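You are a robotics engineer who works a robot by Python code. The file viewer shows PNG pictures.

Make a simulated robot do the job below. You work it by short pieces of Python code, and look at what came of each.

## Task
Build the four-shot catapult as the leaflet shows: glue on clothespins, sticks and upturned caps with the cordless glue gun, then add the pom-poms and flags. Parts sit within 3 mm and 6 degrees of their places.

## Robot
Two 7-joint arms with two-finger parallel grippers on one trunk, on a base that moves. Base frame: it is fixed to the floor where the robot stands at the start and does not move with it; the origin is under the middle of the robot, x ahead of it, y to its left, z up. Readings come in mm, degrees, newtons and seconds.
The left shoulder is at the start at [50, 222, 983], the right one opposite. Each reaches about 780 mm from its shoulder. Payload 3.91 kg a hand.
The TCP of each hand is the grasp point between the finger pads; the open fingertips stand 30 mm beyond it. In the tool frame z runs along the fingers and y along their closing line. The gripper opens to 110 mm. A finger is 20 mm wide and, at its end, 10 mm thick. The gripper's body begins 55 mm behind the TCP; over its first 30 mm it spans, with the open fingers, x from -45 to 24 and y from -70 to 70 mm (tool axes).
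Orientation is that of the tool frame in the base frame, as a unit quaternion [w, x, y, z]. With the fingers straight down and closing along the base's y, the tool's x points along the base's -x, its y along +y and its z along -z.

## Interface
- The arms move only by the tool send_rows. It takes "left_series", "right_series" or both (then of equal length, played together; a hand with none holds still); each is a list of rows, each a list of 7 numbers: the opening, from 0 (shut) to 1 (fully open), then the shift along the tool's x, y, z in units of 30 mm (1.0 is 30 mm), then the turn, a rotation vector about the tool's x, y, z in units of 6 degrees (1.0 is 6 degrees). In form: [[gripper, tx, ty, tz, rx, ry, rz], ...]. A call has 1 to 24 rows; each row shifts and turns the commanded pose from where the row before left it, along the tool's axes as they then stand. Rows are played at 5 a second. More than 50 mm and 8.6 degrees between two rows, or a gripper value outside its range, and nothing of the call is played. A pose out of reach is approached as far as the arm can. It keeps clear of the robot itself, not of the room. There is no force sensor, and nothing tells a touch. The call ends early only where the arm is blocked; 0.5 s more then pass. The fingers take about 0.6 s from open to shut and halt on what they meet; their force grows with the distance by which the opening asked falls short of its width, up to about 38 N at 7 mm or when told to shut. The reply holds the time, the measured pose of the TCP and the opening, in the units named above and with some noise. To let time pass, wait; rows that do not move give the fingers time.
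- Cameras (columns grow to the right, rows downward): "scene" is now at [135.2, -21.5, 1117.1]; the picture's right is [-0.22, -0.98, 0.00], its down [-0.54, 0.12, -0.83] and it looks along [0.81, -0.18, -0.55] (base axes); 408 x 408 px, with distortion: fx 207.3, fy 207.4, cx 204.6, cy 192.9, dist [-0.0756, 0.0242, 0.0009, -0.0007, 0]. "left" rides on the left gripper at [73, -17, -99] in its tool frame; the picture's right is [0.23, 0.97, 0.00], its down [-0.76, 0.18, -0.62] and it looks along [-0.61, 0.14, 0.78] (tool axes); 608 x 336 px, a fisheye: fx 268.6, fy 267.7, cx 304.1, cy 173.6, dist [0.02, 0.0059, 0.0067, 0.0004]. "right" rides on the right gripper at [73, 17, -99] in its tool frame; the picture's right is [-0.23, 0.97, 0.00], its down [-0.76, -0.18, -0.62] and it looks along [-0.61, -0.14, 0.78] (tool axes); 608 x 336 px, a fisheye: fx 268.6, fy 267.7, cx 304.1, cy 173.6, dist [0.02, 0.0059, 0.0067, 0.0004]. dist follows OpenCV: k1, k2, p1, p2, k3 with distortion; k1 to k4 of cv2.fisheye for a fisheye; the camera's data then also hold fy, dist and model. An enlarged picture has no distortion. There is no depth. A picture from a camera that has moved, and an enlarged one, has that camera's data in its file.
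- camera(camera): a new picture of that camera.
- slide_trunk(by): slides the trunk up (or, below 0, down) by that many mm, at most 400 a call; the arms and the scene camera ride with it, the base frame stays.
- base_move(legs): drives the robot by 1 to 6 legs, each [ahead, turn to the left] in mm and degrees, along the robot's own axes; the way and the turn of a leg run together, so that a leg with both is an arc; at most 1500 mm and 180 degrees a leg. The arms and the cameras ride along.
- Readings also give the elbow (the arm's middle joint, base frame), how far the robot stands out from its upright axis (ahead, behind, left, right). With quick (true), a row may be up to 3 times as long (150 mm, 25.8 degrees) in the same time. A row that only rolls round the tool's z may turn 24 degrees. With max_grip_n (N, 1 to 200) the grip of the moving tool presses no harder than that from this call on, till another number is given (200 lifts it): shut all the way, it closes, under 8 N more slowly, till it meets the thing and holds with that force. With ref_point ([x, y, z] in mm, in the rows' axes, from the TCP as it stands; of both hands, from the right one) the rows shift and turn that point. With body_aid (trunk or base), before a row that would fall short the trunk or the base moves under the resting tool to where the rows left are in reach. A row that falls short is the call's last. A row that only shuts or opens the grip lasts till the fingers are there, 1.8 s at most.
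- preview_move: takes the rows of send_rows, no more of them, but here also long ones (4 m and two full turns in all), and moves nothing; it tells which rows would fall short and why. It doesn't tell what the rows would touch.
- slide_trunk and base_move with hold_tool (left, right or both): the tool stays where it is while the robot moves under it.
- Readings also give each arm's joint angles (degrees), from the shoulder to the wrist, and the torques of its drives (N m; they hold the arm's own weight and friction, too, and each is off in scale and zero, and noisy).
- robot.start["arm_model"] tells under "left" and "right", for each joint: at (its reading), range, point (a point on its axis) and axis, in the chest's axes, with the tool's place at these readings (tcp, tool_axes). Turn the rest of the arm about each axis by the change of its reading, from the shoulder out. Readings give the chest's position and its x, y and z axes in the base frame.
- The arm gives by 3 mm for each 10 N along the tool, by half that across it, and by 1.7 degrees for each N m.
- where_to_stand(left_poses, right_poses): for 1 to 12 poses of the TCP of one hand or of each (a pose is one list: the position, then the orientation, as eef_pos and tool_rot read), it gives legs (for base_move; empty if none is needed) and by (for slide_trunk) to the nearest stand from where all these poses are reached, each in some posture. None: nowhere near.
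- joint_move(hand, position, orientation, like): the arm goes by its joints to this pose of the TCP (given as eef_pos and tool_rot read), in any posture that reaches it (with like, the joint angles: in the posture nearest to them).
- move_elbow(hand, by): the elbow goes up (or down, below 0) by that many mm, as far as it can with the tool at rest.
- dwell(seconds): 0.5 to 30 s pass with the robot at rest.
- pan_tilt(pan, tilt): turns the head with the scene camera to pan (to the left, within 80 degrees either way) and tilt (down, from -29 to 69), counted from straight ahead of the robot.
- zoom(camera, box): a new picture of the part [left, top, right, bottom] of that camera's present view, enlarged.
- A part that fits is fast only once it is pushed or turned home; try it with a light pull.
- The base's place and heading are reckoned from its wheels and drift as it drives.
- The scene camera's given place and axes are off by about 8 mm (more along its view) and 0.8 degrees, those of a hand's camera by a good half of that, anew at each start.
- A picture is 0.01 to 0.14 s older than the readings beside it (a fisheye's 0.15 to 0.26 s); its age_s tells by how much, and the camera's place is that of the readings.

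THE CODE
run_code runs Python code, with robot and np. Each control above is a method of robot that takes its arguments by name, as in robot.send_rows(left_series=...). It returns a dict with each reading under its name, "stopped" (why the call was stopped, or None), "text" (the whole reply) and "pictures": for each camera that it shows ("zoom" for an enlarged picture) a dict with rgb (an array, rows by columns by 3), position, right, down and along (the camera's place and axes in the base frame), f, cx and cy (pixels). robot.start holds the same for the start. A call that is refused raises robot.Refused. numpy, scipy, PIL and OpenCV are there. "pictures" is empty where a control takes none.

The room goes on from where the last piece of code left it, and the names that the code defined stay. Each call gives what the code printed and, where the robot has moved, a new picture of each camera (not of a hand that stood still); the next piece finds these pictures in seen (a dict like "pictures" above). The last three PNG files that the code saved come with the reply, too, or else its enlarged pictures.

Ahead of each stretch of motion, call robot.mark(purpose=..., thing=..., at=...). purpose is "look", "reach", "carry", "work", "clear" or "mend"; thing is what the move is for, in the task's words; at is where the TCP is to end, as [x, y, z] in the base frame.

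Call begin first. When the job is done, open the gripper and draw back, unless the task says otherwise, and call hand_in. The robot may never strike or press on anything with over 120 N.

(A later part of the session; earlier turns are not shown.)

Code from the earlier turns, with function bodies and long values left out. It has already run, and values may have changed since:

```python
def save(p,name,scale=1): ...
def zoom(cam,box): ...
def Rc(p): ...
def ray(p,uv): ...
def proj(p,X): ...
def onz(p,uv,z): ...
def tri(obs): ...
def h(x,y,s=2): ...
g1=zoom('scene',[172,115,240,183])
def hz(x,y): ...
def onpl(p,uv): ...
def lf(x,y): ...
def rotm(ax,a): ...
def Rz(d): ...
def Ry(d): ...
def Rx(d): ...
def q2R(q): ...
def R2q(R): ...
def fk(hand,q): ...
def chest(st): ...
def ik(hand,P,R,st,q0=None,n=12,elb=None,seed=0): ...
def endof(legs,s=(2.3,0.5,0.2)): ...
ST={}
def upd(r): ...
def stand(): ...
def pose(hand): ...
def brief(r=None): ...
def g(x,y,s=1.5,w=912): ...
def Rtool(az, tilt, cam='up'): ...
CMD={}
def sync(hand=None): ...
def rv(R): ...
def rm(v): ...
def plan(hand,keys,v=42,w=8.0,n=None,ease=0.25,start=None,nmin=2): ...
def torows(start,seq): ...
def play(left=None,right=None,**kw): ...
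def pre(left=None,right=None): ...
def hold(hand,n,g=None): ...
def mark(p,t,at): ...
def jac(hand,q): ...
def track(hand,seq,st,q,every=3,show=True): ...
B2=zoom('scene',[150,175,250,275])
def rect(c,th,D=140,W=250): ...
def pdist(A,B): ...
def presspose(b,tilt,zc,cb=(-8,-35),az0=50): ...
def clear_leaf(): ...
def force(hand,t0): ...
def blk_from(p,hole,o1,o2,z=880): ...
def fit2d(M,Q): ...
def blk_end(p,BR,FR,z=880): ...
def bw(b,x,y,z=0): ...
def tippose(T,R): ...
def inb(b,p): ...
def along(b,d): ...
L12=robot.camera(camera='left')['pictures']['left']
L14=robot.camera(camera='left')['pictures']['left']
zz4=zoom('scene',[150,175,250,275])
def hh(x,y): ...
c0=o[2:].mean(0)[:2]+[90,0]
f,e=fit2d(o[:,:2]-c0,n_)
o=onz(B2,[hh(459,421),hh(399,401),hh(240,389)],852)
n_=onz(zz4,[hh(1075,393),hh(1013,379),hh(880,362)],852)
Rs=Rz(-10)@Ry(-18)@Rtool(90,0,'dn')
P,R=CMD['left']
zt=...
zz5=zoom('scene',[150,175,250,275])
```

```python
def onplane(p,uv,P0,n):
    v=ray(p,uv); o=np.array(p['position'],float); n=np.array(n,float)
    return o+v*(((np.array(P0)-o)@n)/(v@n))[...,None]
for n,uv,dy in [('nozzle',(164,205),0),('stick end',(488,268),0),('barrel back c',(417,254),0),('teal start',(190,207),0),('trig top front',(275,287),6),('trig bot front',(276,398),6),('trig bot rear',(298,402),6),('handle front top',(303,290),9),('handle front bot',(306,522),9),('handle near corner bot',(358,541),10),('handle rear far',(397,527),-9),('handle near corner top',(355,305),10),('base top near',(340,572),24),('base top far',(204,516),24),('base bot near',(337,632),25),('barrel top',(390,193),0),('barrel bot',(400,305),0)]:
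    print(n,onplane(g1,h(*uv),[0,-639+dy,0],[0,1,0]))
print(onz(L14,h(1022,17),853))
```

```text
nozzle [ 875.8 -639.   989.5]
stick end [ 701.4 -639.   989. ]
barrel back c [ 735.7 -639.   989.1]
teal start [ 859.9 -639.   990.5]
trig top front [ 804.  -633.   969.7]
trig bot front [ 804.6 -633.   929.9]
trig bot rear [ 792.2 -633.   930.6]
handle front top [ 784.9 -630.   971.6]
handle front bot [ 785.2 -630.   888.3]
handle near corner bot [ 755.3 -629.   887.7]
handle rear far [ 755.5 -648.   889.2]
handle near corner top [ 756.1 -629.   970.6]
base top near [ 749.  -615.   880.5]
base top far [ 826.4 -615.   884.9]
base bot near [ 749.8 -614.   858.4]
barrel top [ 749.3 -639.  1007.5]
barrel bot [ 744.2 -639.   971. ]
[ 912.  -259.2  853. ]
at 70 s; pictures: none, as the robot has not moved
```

```python
Rg=Rtool(-90,72,'up'); Pg=np.array([797,-665,941.])
def Rglue(az,beta): # nozzle (-y tool) down, fingers toward az, dipped by beta
    z=np.array([np.cos(np.radians(beta)),0,-np.sin(np.radians(beta))]); y=np.array([np.sin(np.radians(beta)),0,np.cos(np.radians(beta))])
    return Rz(az)@np.c_[np.cross(y,z),y,z]
st=stand()
for hd,dz in ((-60.6,-80),(-72,-70)):
    s2=(st[0],st[1],hd,st[3]+dz); print(s2)
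    sq=plan('left',[([890,0,1010],),([830,-330,1030],Rtool(-90,35,'up')),(Pg-100*Rg[:,2],Rg),(Pg,Rg)])
    q,_=track('left',sq,s2,ST['left_joint angles'],4)
sw=(st[0],st[1],25,1126)
P,R,_,_=fk('left',q); c,C=chest(sw); 
for az in (-20,-45):
    print('az',az); NZ=np.array([41,-96,13.]); Rgl=Rglue(az,22)
    sq=plan('left',[([620,120,1060],Rglue(az+15,15)),(np.array([717,28,884])-Rgl@NZ,Rgl),(np.array([631,-131,884])-Rgl@NZ,Rgl),(np.array([562,-93,915])-Rgl@NZ,Rgl)],start=(C@P+c+[0,0,150],C@R,0))
    track('left',sq,sw,q,4)
```

```text
(174.2, -154.9, -60.6, 1119.0)
[ 887.3   -8.2 1011.6] [ 17 133 -60  87 -45  47 -75] 0.0 [ 571.4   62.9 1302.6]
[ 855.  -164.3 1026.1] [ 15 125 -39  89 -42  55 -60] 0.0 [ 598.4   55.9 1278.3]
[ 828.  -342.3 1029.7] [-16 115   1  84 -37  49 -47] 0.0 [ 653.8   -4.1 1234.3]
[ 801.  -504.6  992.3] [-63 119  41  78  -7  21 -73] 0.0 [ 684.9  -90.4 1177. ]
[ 797.  -653.   945.2] [ -66  147   25   49   73   33 -123] 175.9 [ 645.1 -221.9 1205.7]
[ 797. -665.  941.] [ -66  147   23   47   75   34 -123] 198.8 [ 645.3 -221.6 1205.5]
(174.2, -154.9, -72, 1129.0)
[ 887.3   -8.2 1011.6] [ 23 139 -84  86 -30  42 -91] 0.0 [ 574.4    9.1 1325.1]
[ 855.  -164.3 1026.1] [ 24 136 -66  92 -26  49 -75] 0.0 [ 585.8    5.8 1316.9]
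[ 828.  -342.3 1029.7] [ 17 121 -42  91 -25  45 -58] 0.0 [ 640.8  -27.3 1270.7]
[ 801.  -504.6  992.3] [-31  98  15  87 -31  21 -58] 0.0 [ 693.   -80.1 1157.2]
[ 797.  -653.   945.2] [ -66  137   15   58   82   35 -133] 85.1 [ 656.4 -270.2 1200.7]
[ 797. -665.  941.] [ -66  141   11   55   87   38 -132] 104.7 [ 645.9 -285.8 1205.5]
az -20
[ 617.1  426.1 1166.1] [ -37  135   20   83   67   11 -102] 0.0 [ 169.6  316.4 1284.5]
[ 617.8  294.4 1128.1] [-57 121  57 106  40 -20 -63] 0.0 [ 154.9  352.3 1210. ]
[ 619.1  171.5 1081.9] [-59 133  55 119  12 -34  -1] 0.0 [ 210.9  335.7 1225.1]
[ 663.1   59.5 1017.7] [-66 147  55 112   2 -39  25] 70.7 [ 281.2  303.9 1220.7]
[718.6 -59.  977.9] [-66 147  60 105   5 -40  24] 259.4 [ 281.3  303.2 1222. ]
[ 633.  -177.2  978.6] [-66 147  66 126  10 -74  27] 348.2 [ 281.4  302.2 1224.2]
[ 570.4 -139.7 1008.9] [-66 147  69 134  14 -74  24] 250.7 [ 281.4  301.9 1224.9]
az -45
[ 617.1  425.4 1167. ] [-36 141  12  78  53  22 -83] 0.0 [ 187.1  300.3 1302.1]
[ 617.8  290.9 1127.6] [-35 138  22  97  50  14 -59] 0.0 [ 176.8  304.4 1300. ]
[ 619.3  163.1 1078.4] [-58 131  51 109  63   2 -58] 0.0 [ 199.3  339.6 1223.7]
[ 669.6   44.2 1005.4] [-66 146  68 102  21  -3 -17] 141.3 [ 276.6  305.6 1223.5]
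[685.1 -95.8 977.9] [-66 147  69 103   7 -13   2] 241.6 [ 281.4  301.9 1225.1]
[ 584.4 -165.3  989.9] [-66 147  63 123  -3 -35  21] 220.5 [ 281.4  302.7 1223.1]
[ 549.9 -138.9 1008.9] [-66 147  64 128   1 -34  18] 153.8 [ 281.4  302.6 1223.3]
at 70 s; pictures: none, as the robot has not moved
```

```python
print('table edge',onz(L12,[h(1031,60),h(985,290),h(925,470)],845))
mark('clear','folded shirts',[935,10,1010])
P,R=CMD['left']
play(left=plan('left',[(P+[4,-2,45],None,0.1),([935,0,1015],Rz(5)@Rtool(90,-8,'dn'),0.5)],v=35))
mark('reach','glue gun',Pg)
upd(robot.base_move(legs=[[38,-15]])); upd(robot.slide_trunk(by=-45)); sync(); brief()
sq=plan('left',[([900,-400,1010],Rtool(-90,35,'up'),0.7),(Pg-120*Rg[:,2],Rg,0.8)])
pre(left=sq)
```

```text
table edge [[ 523.2 -128.8  845. ]
 [ 528.1  -33.3  845. ]
 [ 532.6   97.5  845. ]]
left t 71.5 at [ 935.9    2.  1014.1] err [ 0.9  2.  -0.9] rot err [0.4 0.4 0.2] gap 55.2 q [4.3, 103.3, -37.0, 46.4, -49.5, 75.8, -78.4] elb [650.4, 52.7, 1257.0]
t 74.4 stopped None base [188.5, -185.3, -75.9] chest [188.6, -184.7, 1154.7]
left [ 964.6 -239.1  970.6] z [-0.025, -0.132, -0.991] x [-0.175, -0.975, 0.135] gap 55.2 q [4.4, 103.2, -36.8, 46.1, -49.7, 75.9, -78.6] elbow [701.6, -115.8, 1210.0]
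right [ -48.3 -586.  1338.7] z [0.001, 0.002, -1.0] x [-0.248, 0.969, 0.001] gap 110.2 q [-4.2, 141.6, 32.7, 78.6, -38.3, 115.0, -161.3] elbow [-177.8, -365.7, 1392.2]
left 11 rows: every row is in reach
at 74 s; pictures: scene, right, left
```

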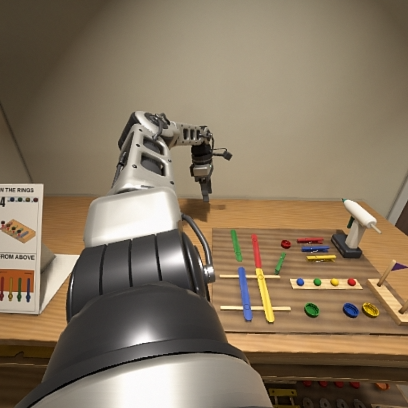

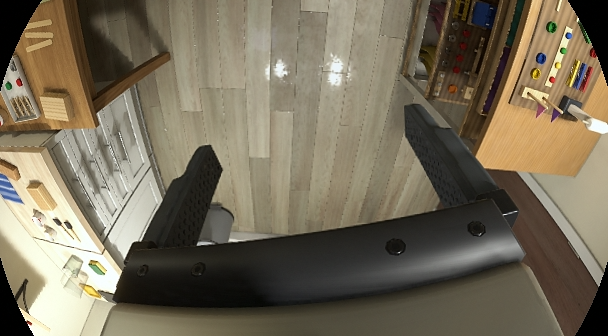

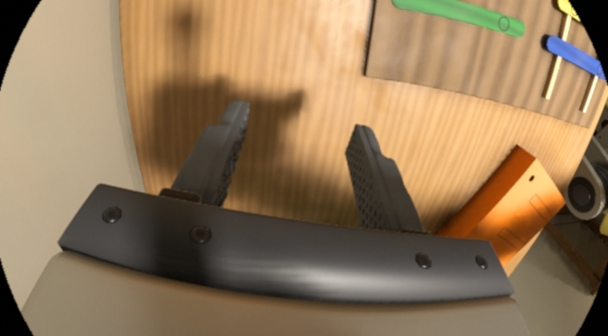

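```python
G1=zoom('scene',[318,190,396,268]); G2=zoom('scene',[262,215,350,303]); G3=zoom('scene',[205,220,315,330]); G4=zoom('scene',[300,240,408,348])
save(np.hstack([G1['rgb'],G2['rgb']]),'a.png',2)
Pp=Pg-125*Rg[:,2]
q0=np.array(ST['left_joint angles']); c,C=chest(stand())
for like in ([60,30,-50,80,-70,30,-50],[45,40,-30,80,-70,40,-40],[75,40,-70,80,-60,20,-60]):
    o=ik('left',Pp,Rg,stand(),q0=np.array(like,float))[0]; print(o)
    print(np.array([np.r_[C@(lambda f:f[0]+30*f[1][:,2])(fk('left',q0+(o[0]-q0)*t))+c] for t in np.linspace(0,1,6)]).T)
```

```text
(array([ -5.6,  53.2,  23.4,  90.9, -86.3,  41.7, -42.4]), np.float64(0.001281515943730493), array([ 652.3, -122. ,  981.8]), array([ 797. , -365.4, 1038.2]))
[[ 963.8  919.5  868.1  823.6  797.9  797. ]
 [-246.3 -340.4 -430.2 -506.  -557.5 -574.7]
 [ 942.   878.   851.4  863.1  906.9  970.4]]
(array([ -5.4,  53. ,  23.5,  90.9, -86.6,  42. , -42.4]), np.float64(0.000970531705804269), array([ 651.7, -122.6,  980.8]), array([ 797. , -365.4, 1038.2]))
[[ 963.8  919.3  867.7  823.1  797.6  797. ]
 [-246.3 -340.5 -430.4 -506.3 -557.7 -574.7]
 [ 942.   877.8  851.3  863.1  907.   970.4]]
(array([  68.1,   92.1,  -91.1,   90.9,   16.9,   15.2, -111.9]), np.float64(0.0070259148096532545), array([ 707.4, -115.2, 1150.9]), array([ 796.9, -365.4, 1038.3]))
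[[ 963.8  939.1  907.3  873.   837.3  797. ]
 [-246.3 -330.4 -410.7 -479.6 -534.1 -574.7]
 [ 942.   923.2  925.4  940.7  958.6  970.4]]
at 74 s; pictures: a.png
```

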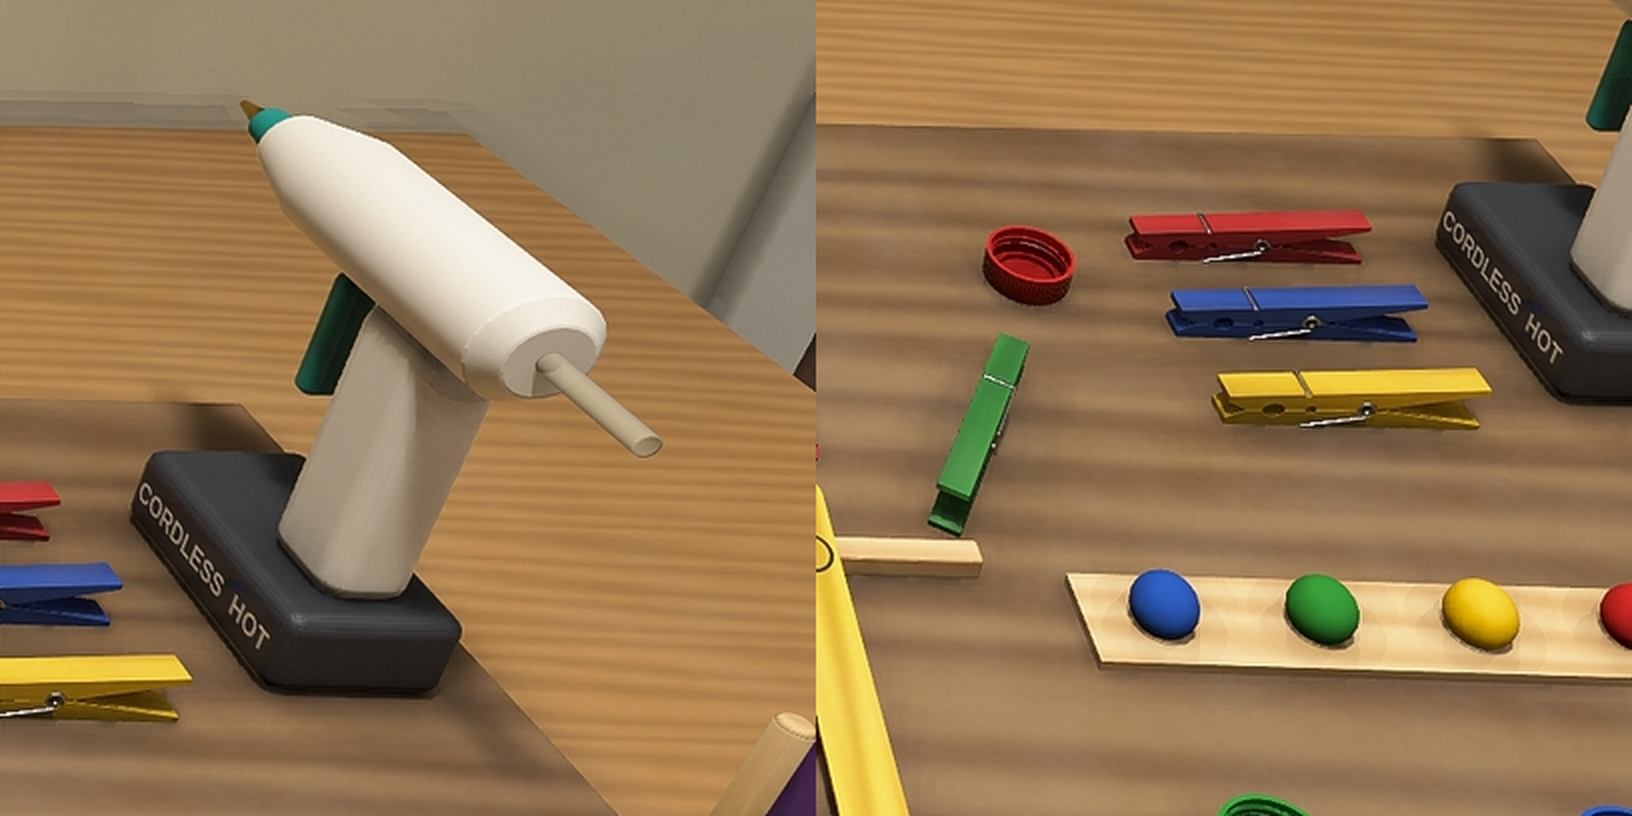

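```python
mark('reach','glue gun',Pg)
sq=plan('left',[([915,-410,1000],Rtool(-90,35,'up'),0.7),(Pg-115*Rg[:,2],Rg,0.8)])
play(left=sq[:6])
print(robot.preview_move(left_series=torows(CMD['left'],sq[6:]+[(Pg,Rg,0.8)]))['text'])
```

```text
left t 76.1 at [ 903.6 -433.4  999.7] err [ 0.2 -0.4  0.1] rot err [-0.1  0.3  0.2] gap 78.1 q [14.3, 100.6, -32.3, 68.9, -39.8, 50.3, -56.7] elb [704.0, -110.1, 1202.8]
every row is in reach
at 76 s; pictures: scene, left
```

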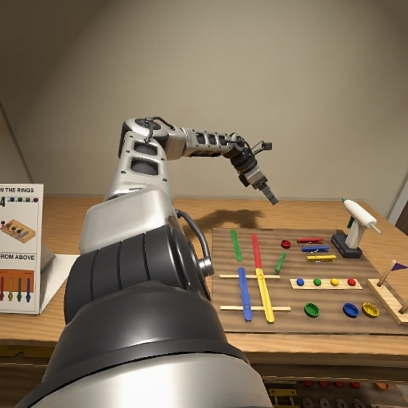

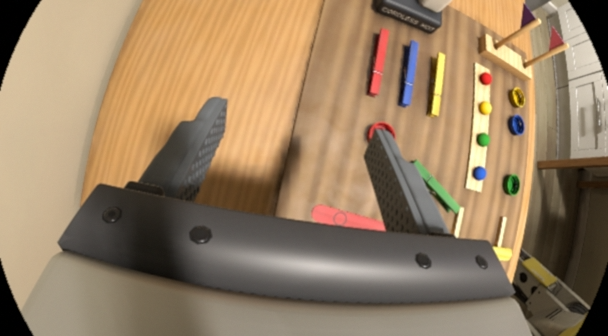

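```python
LB=zoom('left',[330,0,580,250]); save(LB,'a.png',2)
upd(robot.move_elbow(hand='left',by=-150)); brief()
```

```text
t 79.7 stopped None base [188.5, -185.3, -75.9] chest [188.3, -185.4, 1152.5]
left [ 904.  -432.1  998.2] z [-0.002, -0.646, -0.763] x [0.007, -0.763, 0.646] gap 78.1 q [142.2, 96.9, -135.8, 68.8, -69.5, 63.9, -45.6] elbow [705.7, -102.7, 1126.7]
right [ -48.2 -586.1 1338.3] z [0.0, 0.0, -1.0] x [-0.248, 0.969, 0.0] gap 110.2 q [-3.9, 142.0, 31.8, 78.5, -37.8, 114.7, -161.8] elbow [-174.9, -364.7, 1391.1]
at 80 s; pictures: scene, a.png
```

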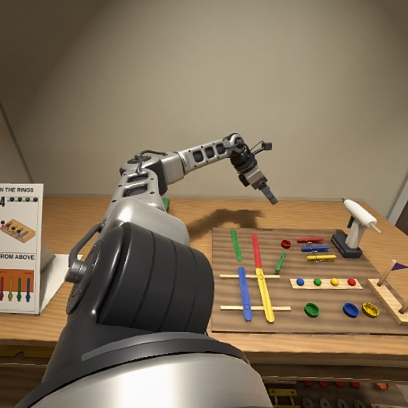

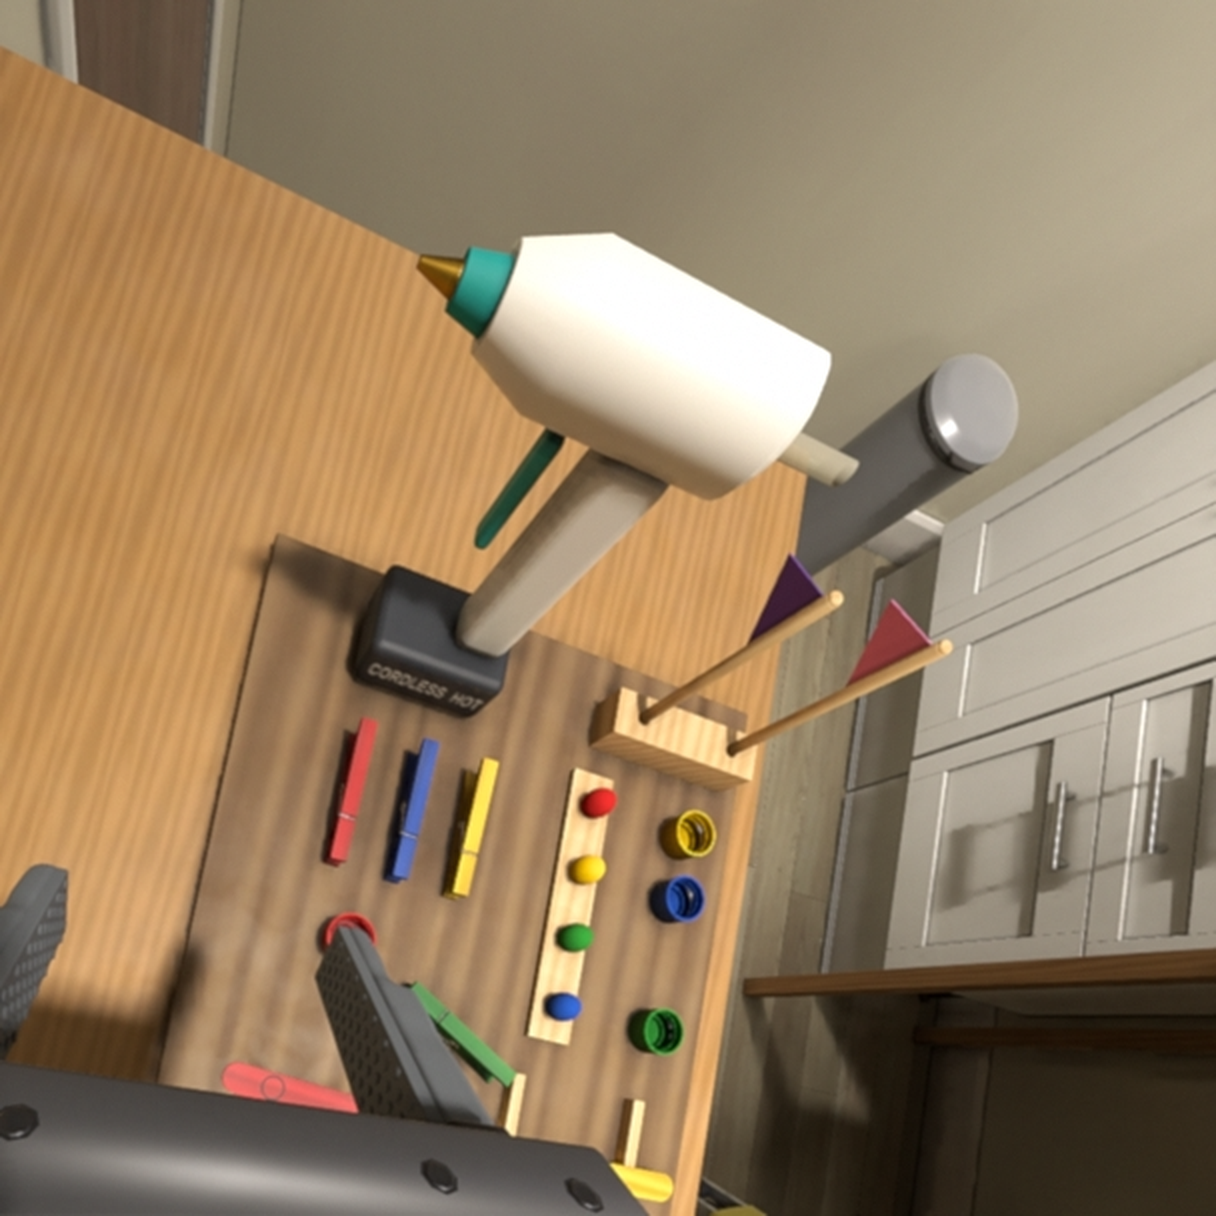

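```python
print('base bottom corners',onz(LB,[h(351,675),h(470,716)],854))
yg=onz(LB,[h(351,675),h(470,716)],854)[:,1].mean()-24
for n,uv,dy in [('nozzle',(419,262),0),('stick end',(848,472),0),('trig bot front',(476,543),6),('trig top front',(545,430),6),('handle front top',(591,450),5),('handle rear top',(668,487),8),('handle front bot',(460,625),8),('handle rear bot',(500,656),10)]:
    print(n,onplane(LB,h(*uv),[0,yg+dy,0],[0,1,0]))
print(tri([(LB,h(419,262)),(G1,h(243,102))]),tri([(LB,h(848,472)),(G1,h(648,446))]),tri([(LB,h(563,1006)),(G2,hz(1165,604))]))
sync('left')
sq=plan('left',[(Pg-100*Rg[:,2],Rg,0.8),(Pg,Rg,0.8)]); pre(left=sq)
```

```text
base bottom corners [[ 831.9 -652.5  854. ]
 [ 749.4 -649.8  854. ]]
nozzle [ 878.  -675.1  989. ]
stick end [ 695.9 -675.1  986.1]
trig bot front [ 807.6 -669.1  927.9]
trig top front [ 811.6 -669.1  969.6]
handle front top [ 790.4 -670.1  968.8]
handle rear top [ 754.8 -667.1  969.4]
handle front bot [ 787.5 -667.1  890.8]
handle rear bot [ 755.4 -665.1  883.1]
(array([ 878. , -671.7,  987.2]), array([3.2, 3.2])) (array([ 699.5, -668.6,  985. ]), array([4.1, 4.1])) (array([ 658.7, -473.6,  858.3]), array([4.7, 4.7]))
left 9 rows: every row is in reach
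at 80 s; pictures: scene
```

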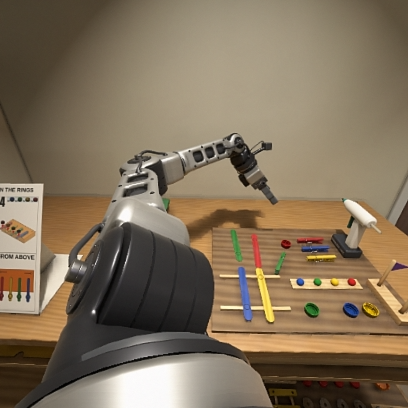

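```python
Rg=Rtool(-91.5,72,'up'); Pg=np.array([782,-673,943.])
mark('reach','glue gun',Pg)
play(left=plan('left',[(Pg-130*Rg[:,2]+[25,0,3],Rtool(-91.5,64,'up'),0.75),(Pg-75*Rg[:,2],Rg,0.75)],v=35))
LC=zoom('left',[130,0,450,260]); save(LC,'a.png',2)
G5=zoom('scene',[290,175,400,285]); save(G5,'b.png',2)
```

```text
left t 81.8 at [ 783.6 -601.1  964.5] err [-0.3  0.6 -1.7] rot err [ 0.  -0.1 -0.2] gap 82.1 q [87.2, 81.3, -111.4, 84.0, 25.2, 14.1, -118.1] elb [713.1, -166.8, 1141.8]
at 82 s; pictures: scene, left, a.png, b.png
```

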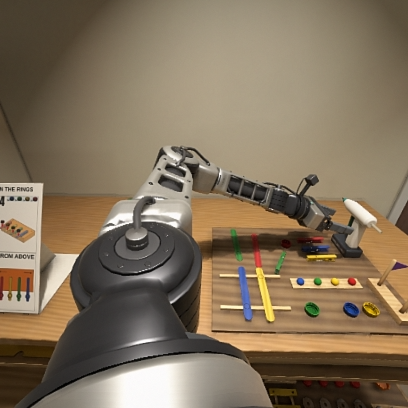

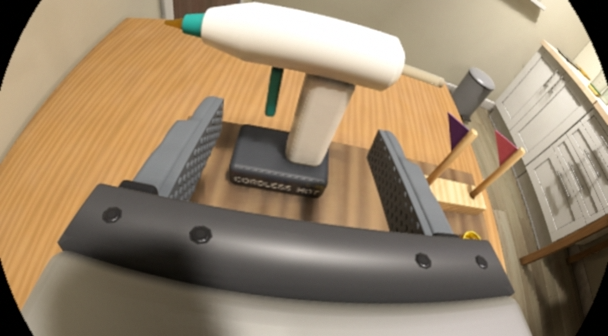

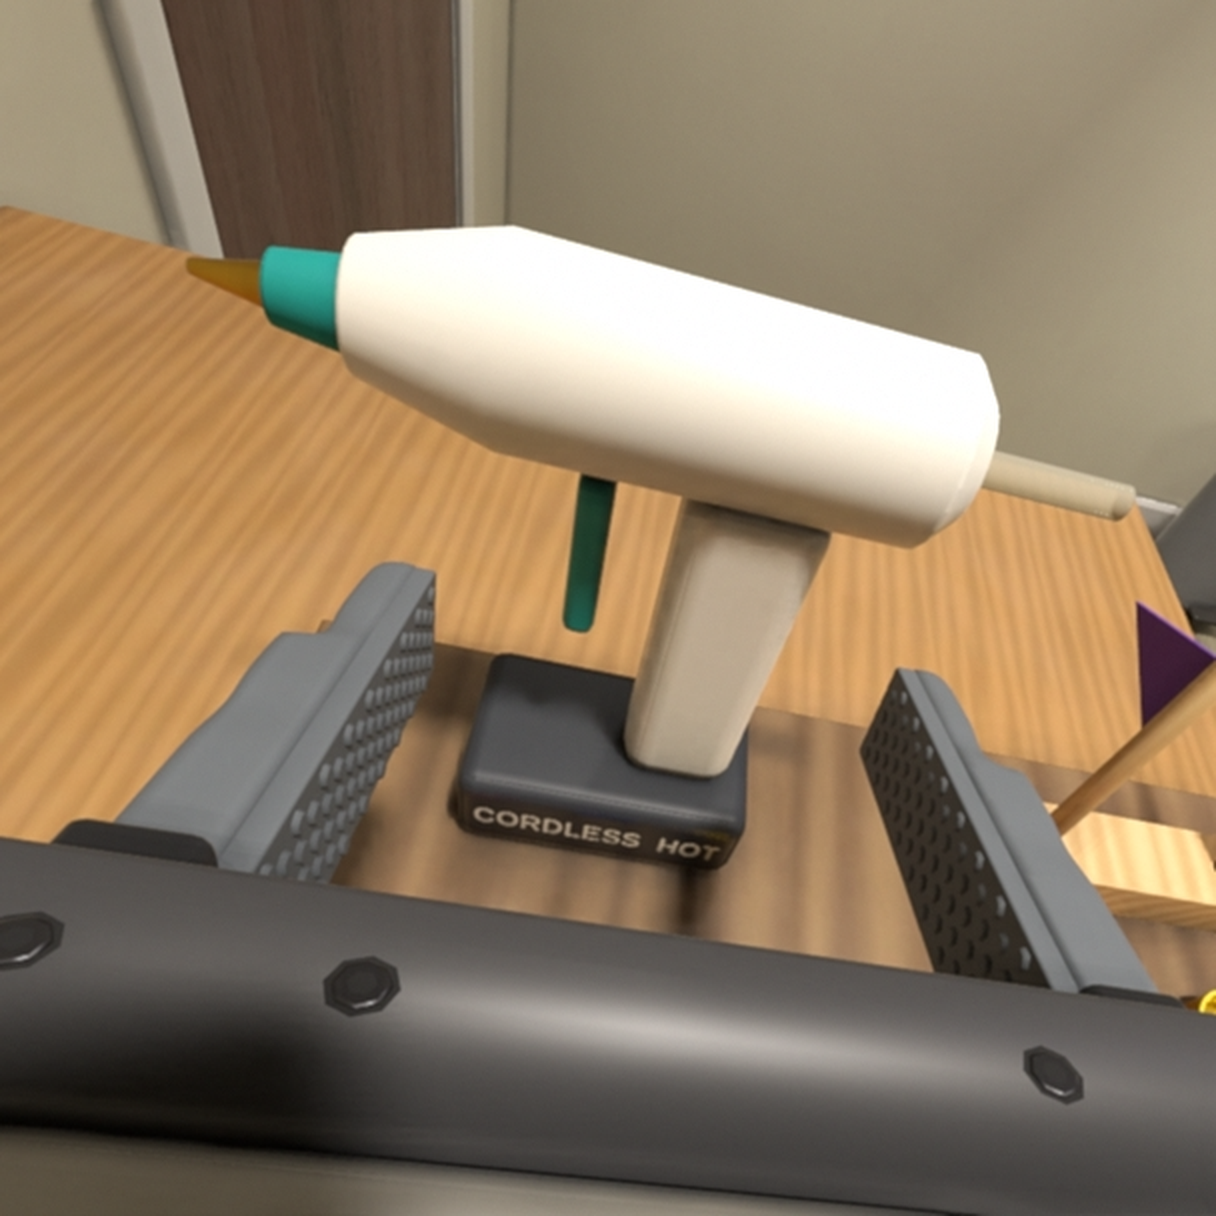

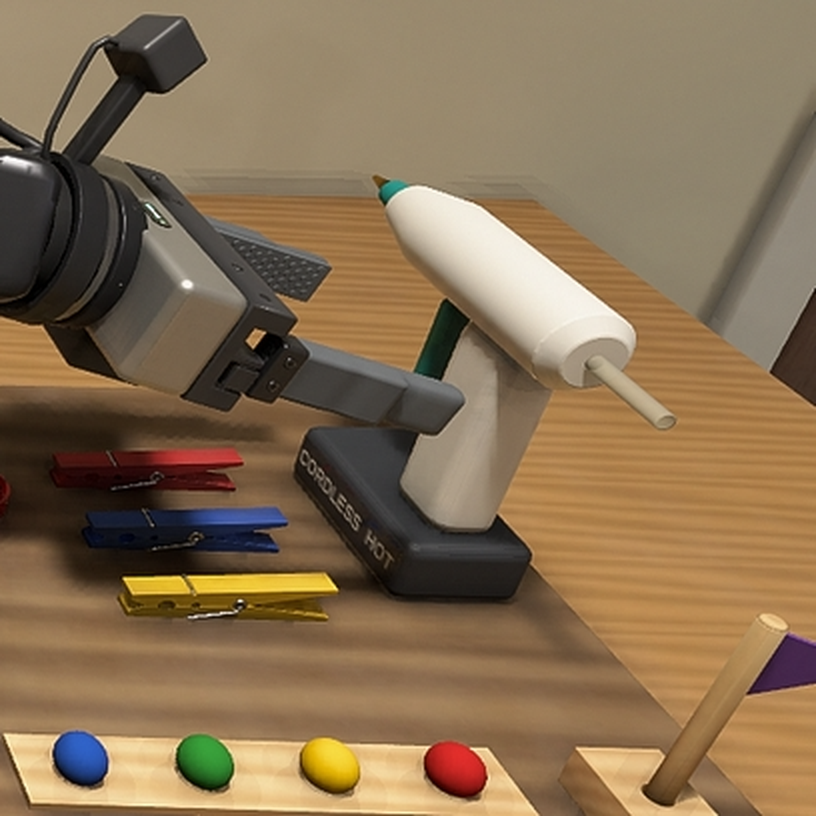

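```python
P,R=pose('left')
for n,a,b in [('nozzle',(419,262),(188,263)),('stick end',(848,472),(1126,502)),('trig bot',(482,546),(577,630)),('flag top',(836,598),(1216,660))]:
    X,e=tri([(LB,h(*a)),(LC,h(*b))]); print(n,X,e)
obs=np.array([(435,574),(435,668),(899,669),(861,750)],float); g2=ST['left_finger_gap']/2
tp=np.array([(10,-g2,30),(-10,-g2,30),(10,g2,30),(-10,g2,30)])
for o,t in zip(obs,tp): print(t,R.T@(onplane(LC,h(*o),P+R@t,R[:,2])-P))
for n,uv,dy in [('trig front',(566,600),6),('trig rear',(598,600),6),('handle front',(655,610),8),('handle rear',(800,620),6),('trig bot',(577,631),6)]:
    print(n,onplane(LC,h(*uv),[0,-672+dy,0],[0,1,0]))
```

```text
nozzle [ 877.9 -675.2  988.4] [0.5 0.5]
stick end [ 676.6 -696.5  974.2] [0.3 0.3]
trig bot [ 803.3 -669.3  925.9] [1.3 1.3]
flag top [ 659.2 -656.   965.1] [0.1 0.1]
[ 10. -41.  30.] [ 11.3 -46.1  30. ]
[-10. -41.  30.] [ -7.8 -45.4  30. ]
[10. 41. 30.] [12.2 41.7 30. ]
[-10.  41.  30.] [-7.3 41.6 30. ]
trig front [ 806.5 -666.   936.4]
trig rear [ 799.1 -666.   938.3]
handle front [ 785.7 -664.   940.5]
handle rear [ 751.2 -666.   944.2]
trig bot [ 802.9 -666.   927.1]
at 82 s; pictures: none, as the robot has not moved
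```

```python
Pg=np.array([778,-673,943.])
mark('reach','glue gun',Pg)
play(left=plan('left',[(Pg-35*Rg[:,2],Rg,0.72),(Pg,Rg,0.62)],v=22))
LD0=zoom('left',[60,0,460,260])
play(left=hold('left',2,0.0),max_grip_n=6)
LD1=zoom('left',[60,0,460,260]); save(np.hstack([LD0['rgb'],LD1['rgb']]),'a.png',1.5)
```

```text
left t 83.2 at [ 777.1 -674.2  943.4] err [-0.9 -1.2  0.4] rot err [-0.1 -0.1  0. ] gap 67.9 q [79.3, 66.8, -105.1, 69.4, 30.7, 14.4, -120.7] elb [708.2, -238.7, 1123.1]
left t 84.7 at [ 776.9 -674.3  943.3] err [-1.1 -1.3  0.3] rot err [0.  0.1 0.1] gap 53.2 q [79.2, 66.8, -105.0, 69.4, 30.7, 14.5, -120.7] elb [708.2, -238.7, 1123.1]
at 85 s; pictures: scene, left, a.png
```

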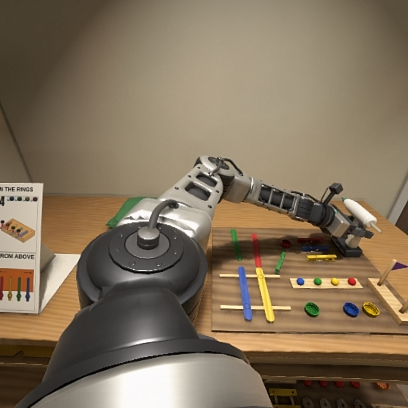

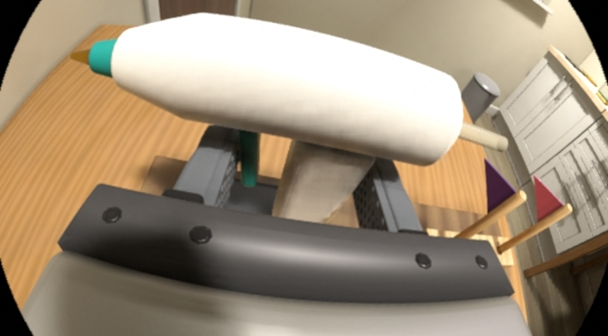

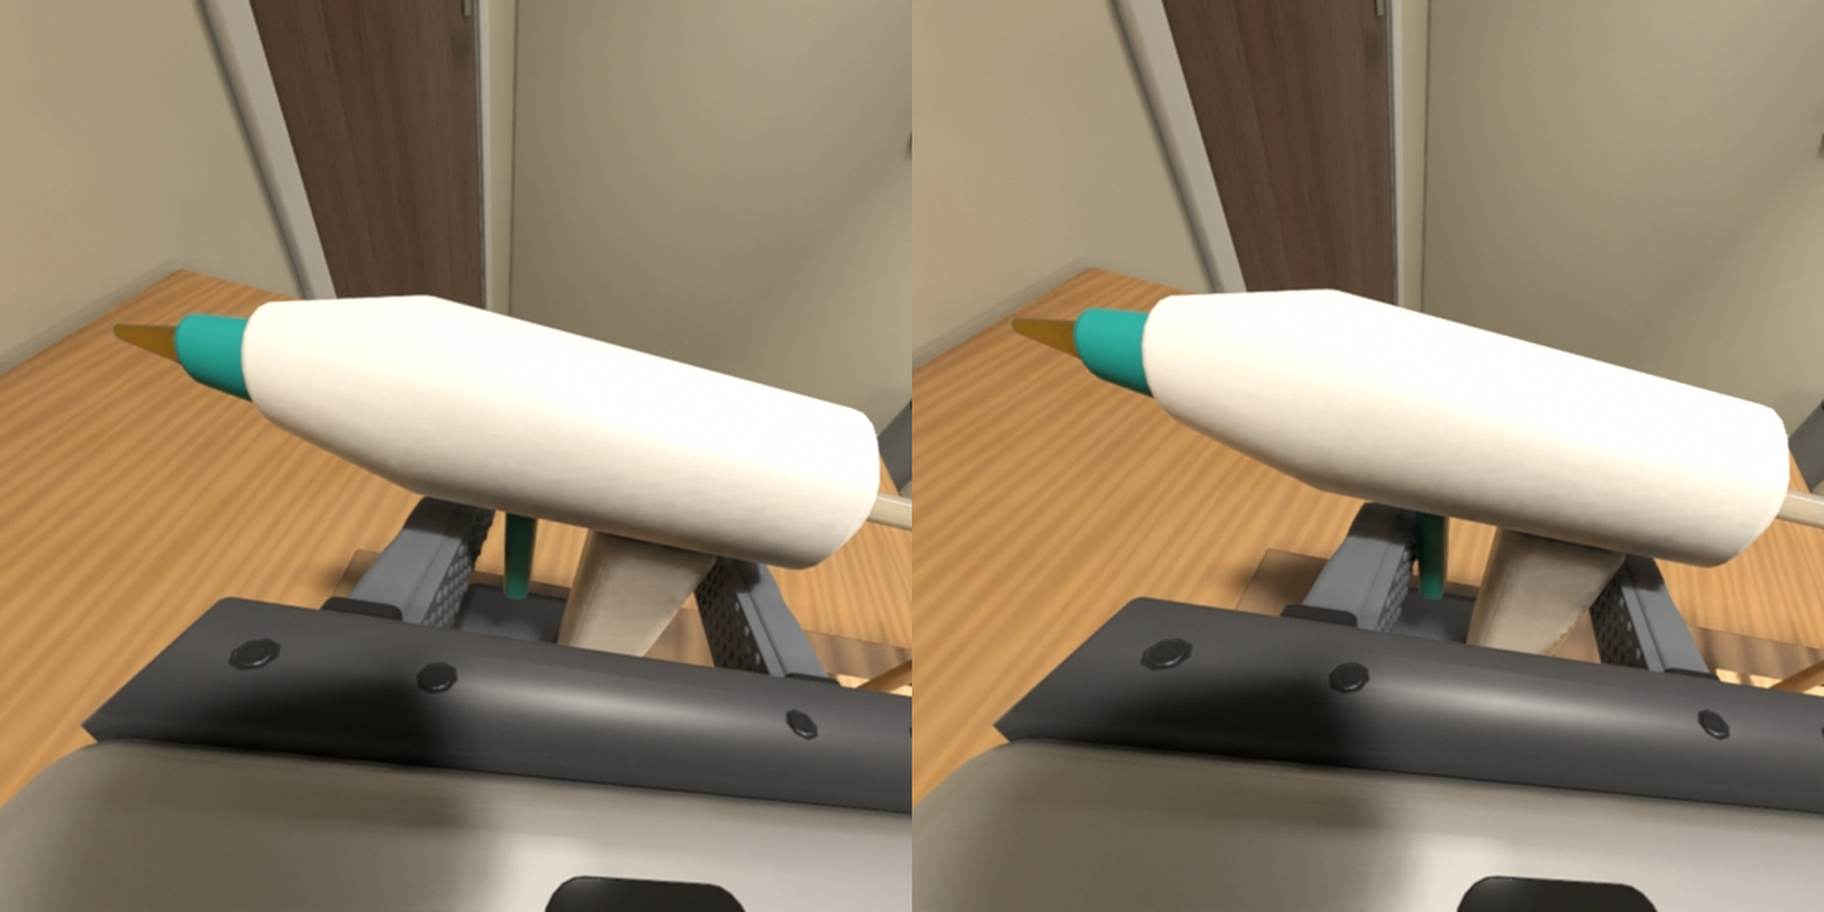

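```python
mark('work','glue gun',Pg)
for F in (9,12):
    play(left=hold('left',1,0.0),max_grip_n=F)
    if ST['left_finger_gap']<51.5: break
LD2=zoom('left',[60,0,460,260]); save(np.hstack([LD1['rgb'],LD2['rgb']]),'a.png',1.5)
```

```text
left t 85.8 at [ 777.4 -674.3  943.4] err [-0.6 -1.3  0.4] rot err [-0.1 -0.1  0.2] gap 51.5 q [79.0, 66.7, -104.8, 69.3, 30.7, 14.5, -120.9] elb [710.6, -240.5, 1120.5]
left t 86.7 at [ 776.9 -672.7  942. ] err [-1.1  0.3 -1. ] rot err [-0.3  0.1  0.1] gap 49.9 q [78.8, 66.7, -104.6, 69.1, 30.9, 14.8, -120.9] elb [710.6, -240.5, 1120.5]
at 87 s; pictures: scene, left, a.png
```

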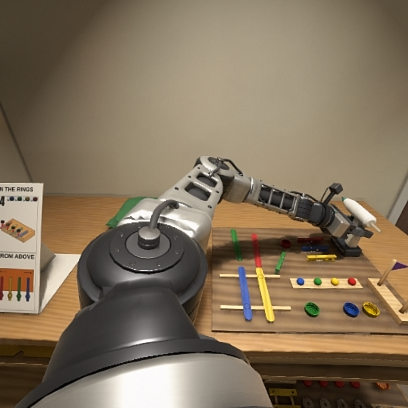

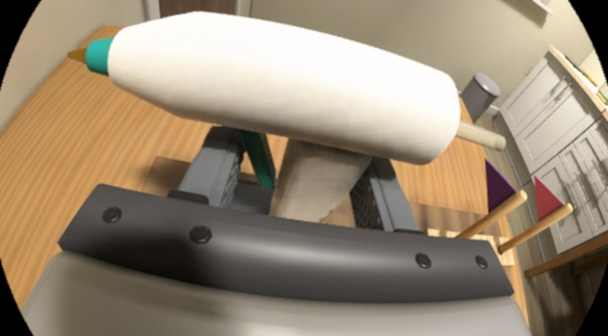

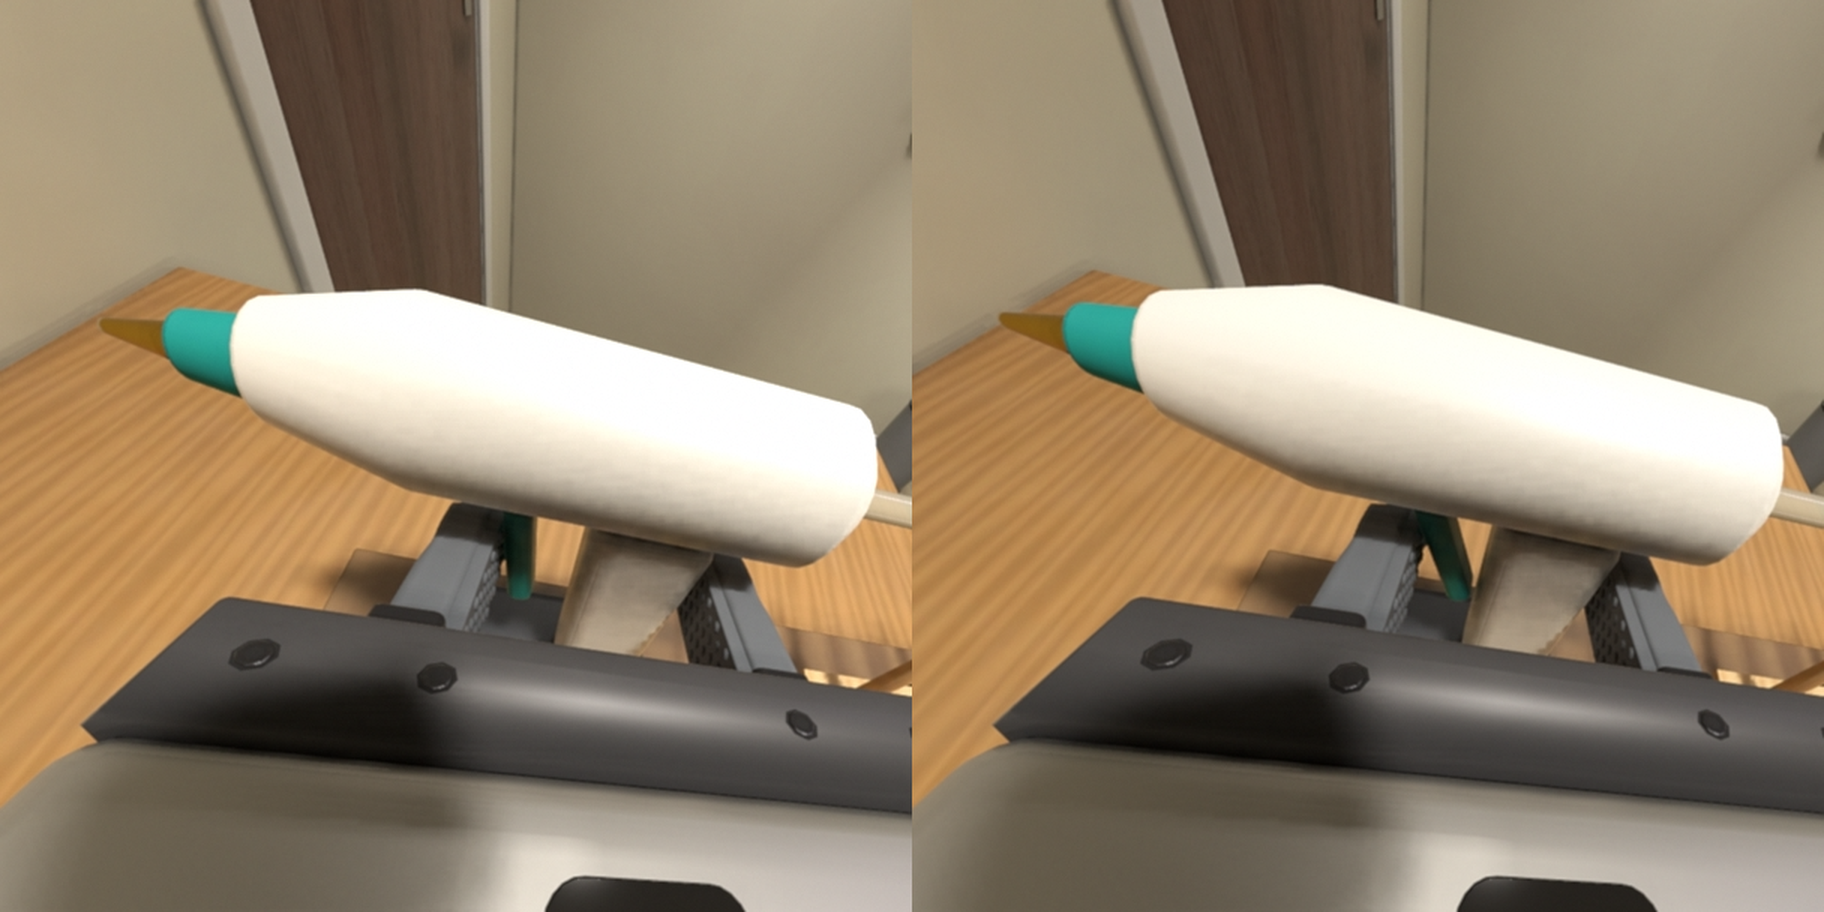

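```python
play(left=hold('left',1,0.0),max_grip_n=5)
LD3=zoom('left',[60,0,460,260]); G6=zoom('scene',[310,180,395,265])
save(LD3,'a.png',1.5); save(G6,'b.png',2)
```

```text
left t 87.3 at [ 777.4 -672.8  942.2] err [-0.6  0.2 -0.8] rot err [ 0.2 -0.   0.2] gap 51.1 q [79.8, 66.6, -105.7, 69.1, 30.2, 14.6, -119.9] elb [704.6, -240.3, 1120.3]
at 87 s; pictures: scene, a.png, b.png
```

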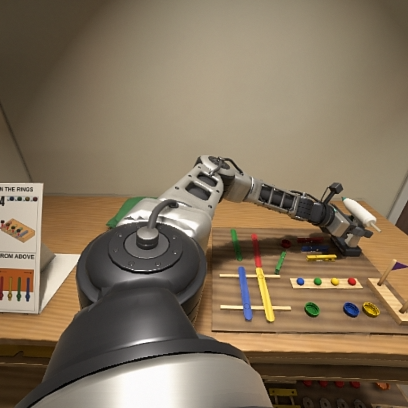

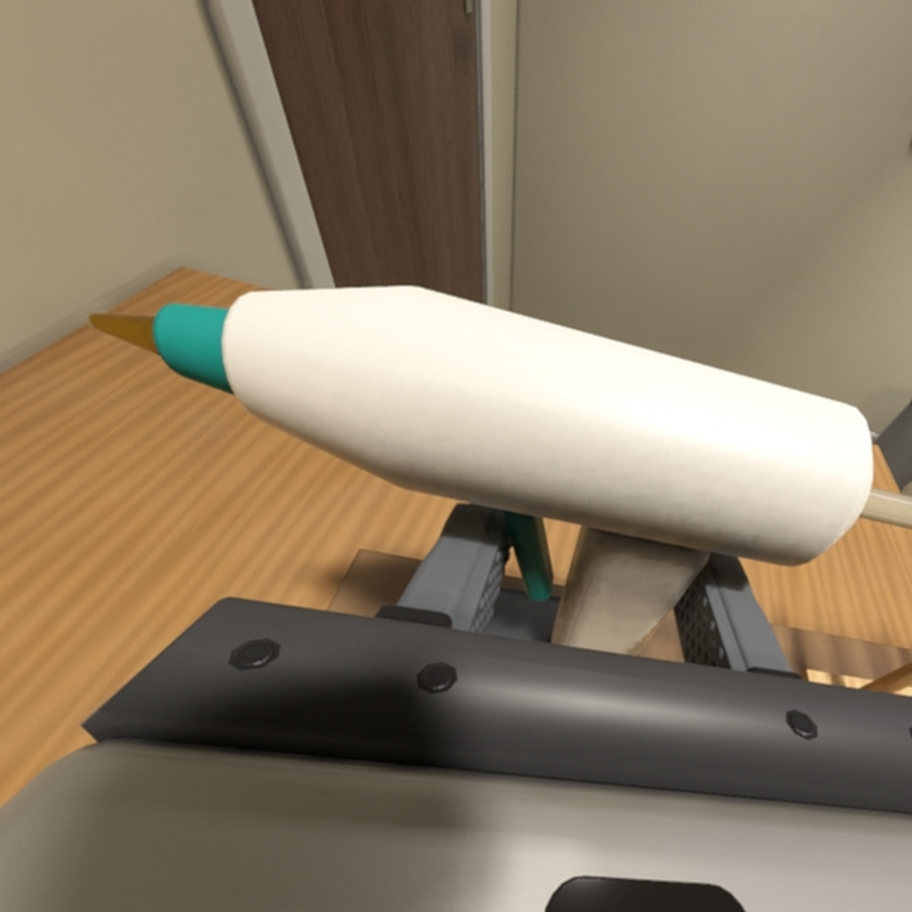

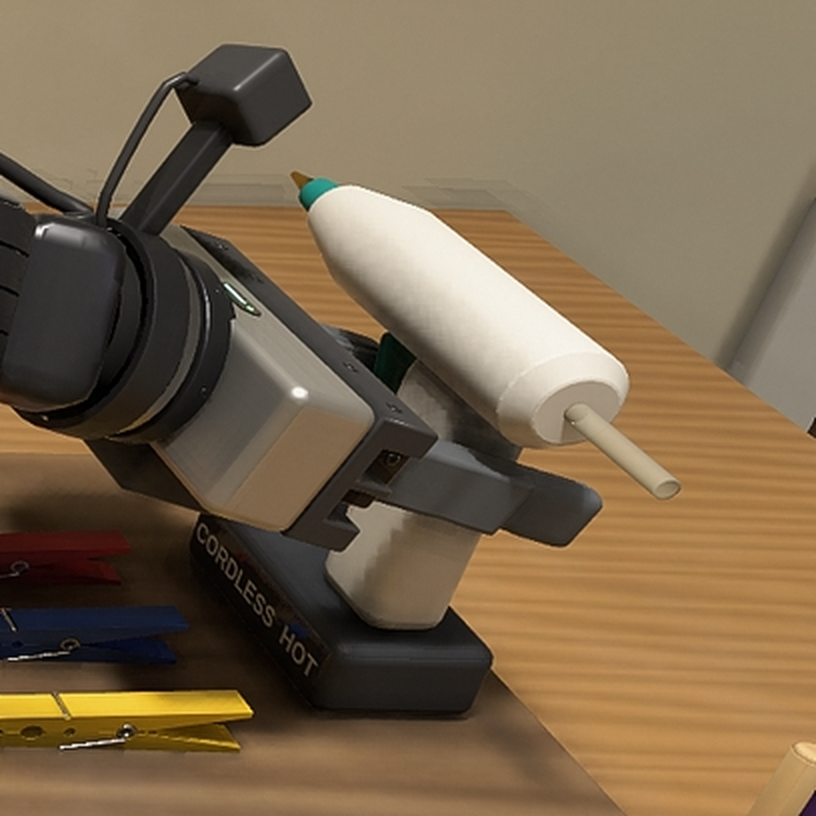

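```python
print(robot.camera(camera='left').get('left_finger_gap'))
Pg=Pg+[0,0,4.5]
mark('reach','glue gun',Pg)
play(left=[(CMD['left'][0],Rg,0.55),(CMD['left'][0],Rg,0.55),(Pg,Rg,0.55)])
LD4=zoom('left',[160,80,400,260])
play(left=hold('left',1,0.0),max_grip_n=7)
LD5=zoom('left',[160,80,400,260]); save(np.hstack([LD4['rgb'],LD5['rgb']]),'a.png',1.5)
G6=zoom('scene',[310,200,380,270]); save(G6,'b.png',2)
```

```text
None
left t 88.6 at [ 778.  -673.5  946.7] err [ 0.  -0.5 -0.8] rot err [ 0.1 -0.1  0. ] gap 60.9 q [80.7, 66.8, -106.4, 69.5, 29.5, 14.4, -119.1] elb [706.3, -241.0, 1125.2]
left t 89.6 at [ 777.9 -673.9  946.6] err [-0.1 -0.9 -0.9] rot err [0.1 0.1 0. ] gap 53.4 q [80.7, 66.7, -106.4, 69.4, 29.6, 14.4, -118.9] elb [706.3, -241.0, 1125.2]
at 90 s; pictures: scene, left, a.png, b.png
```

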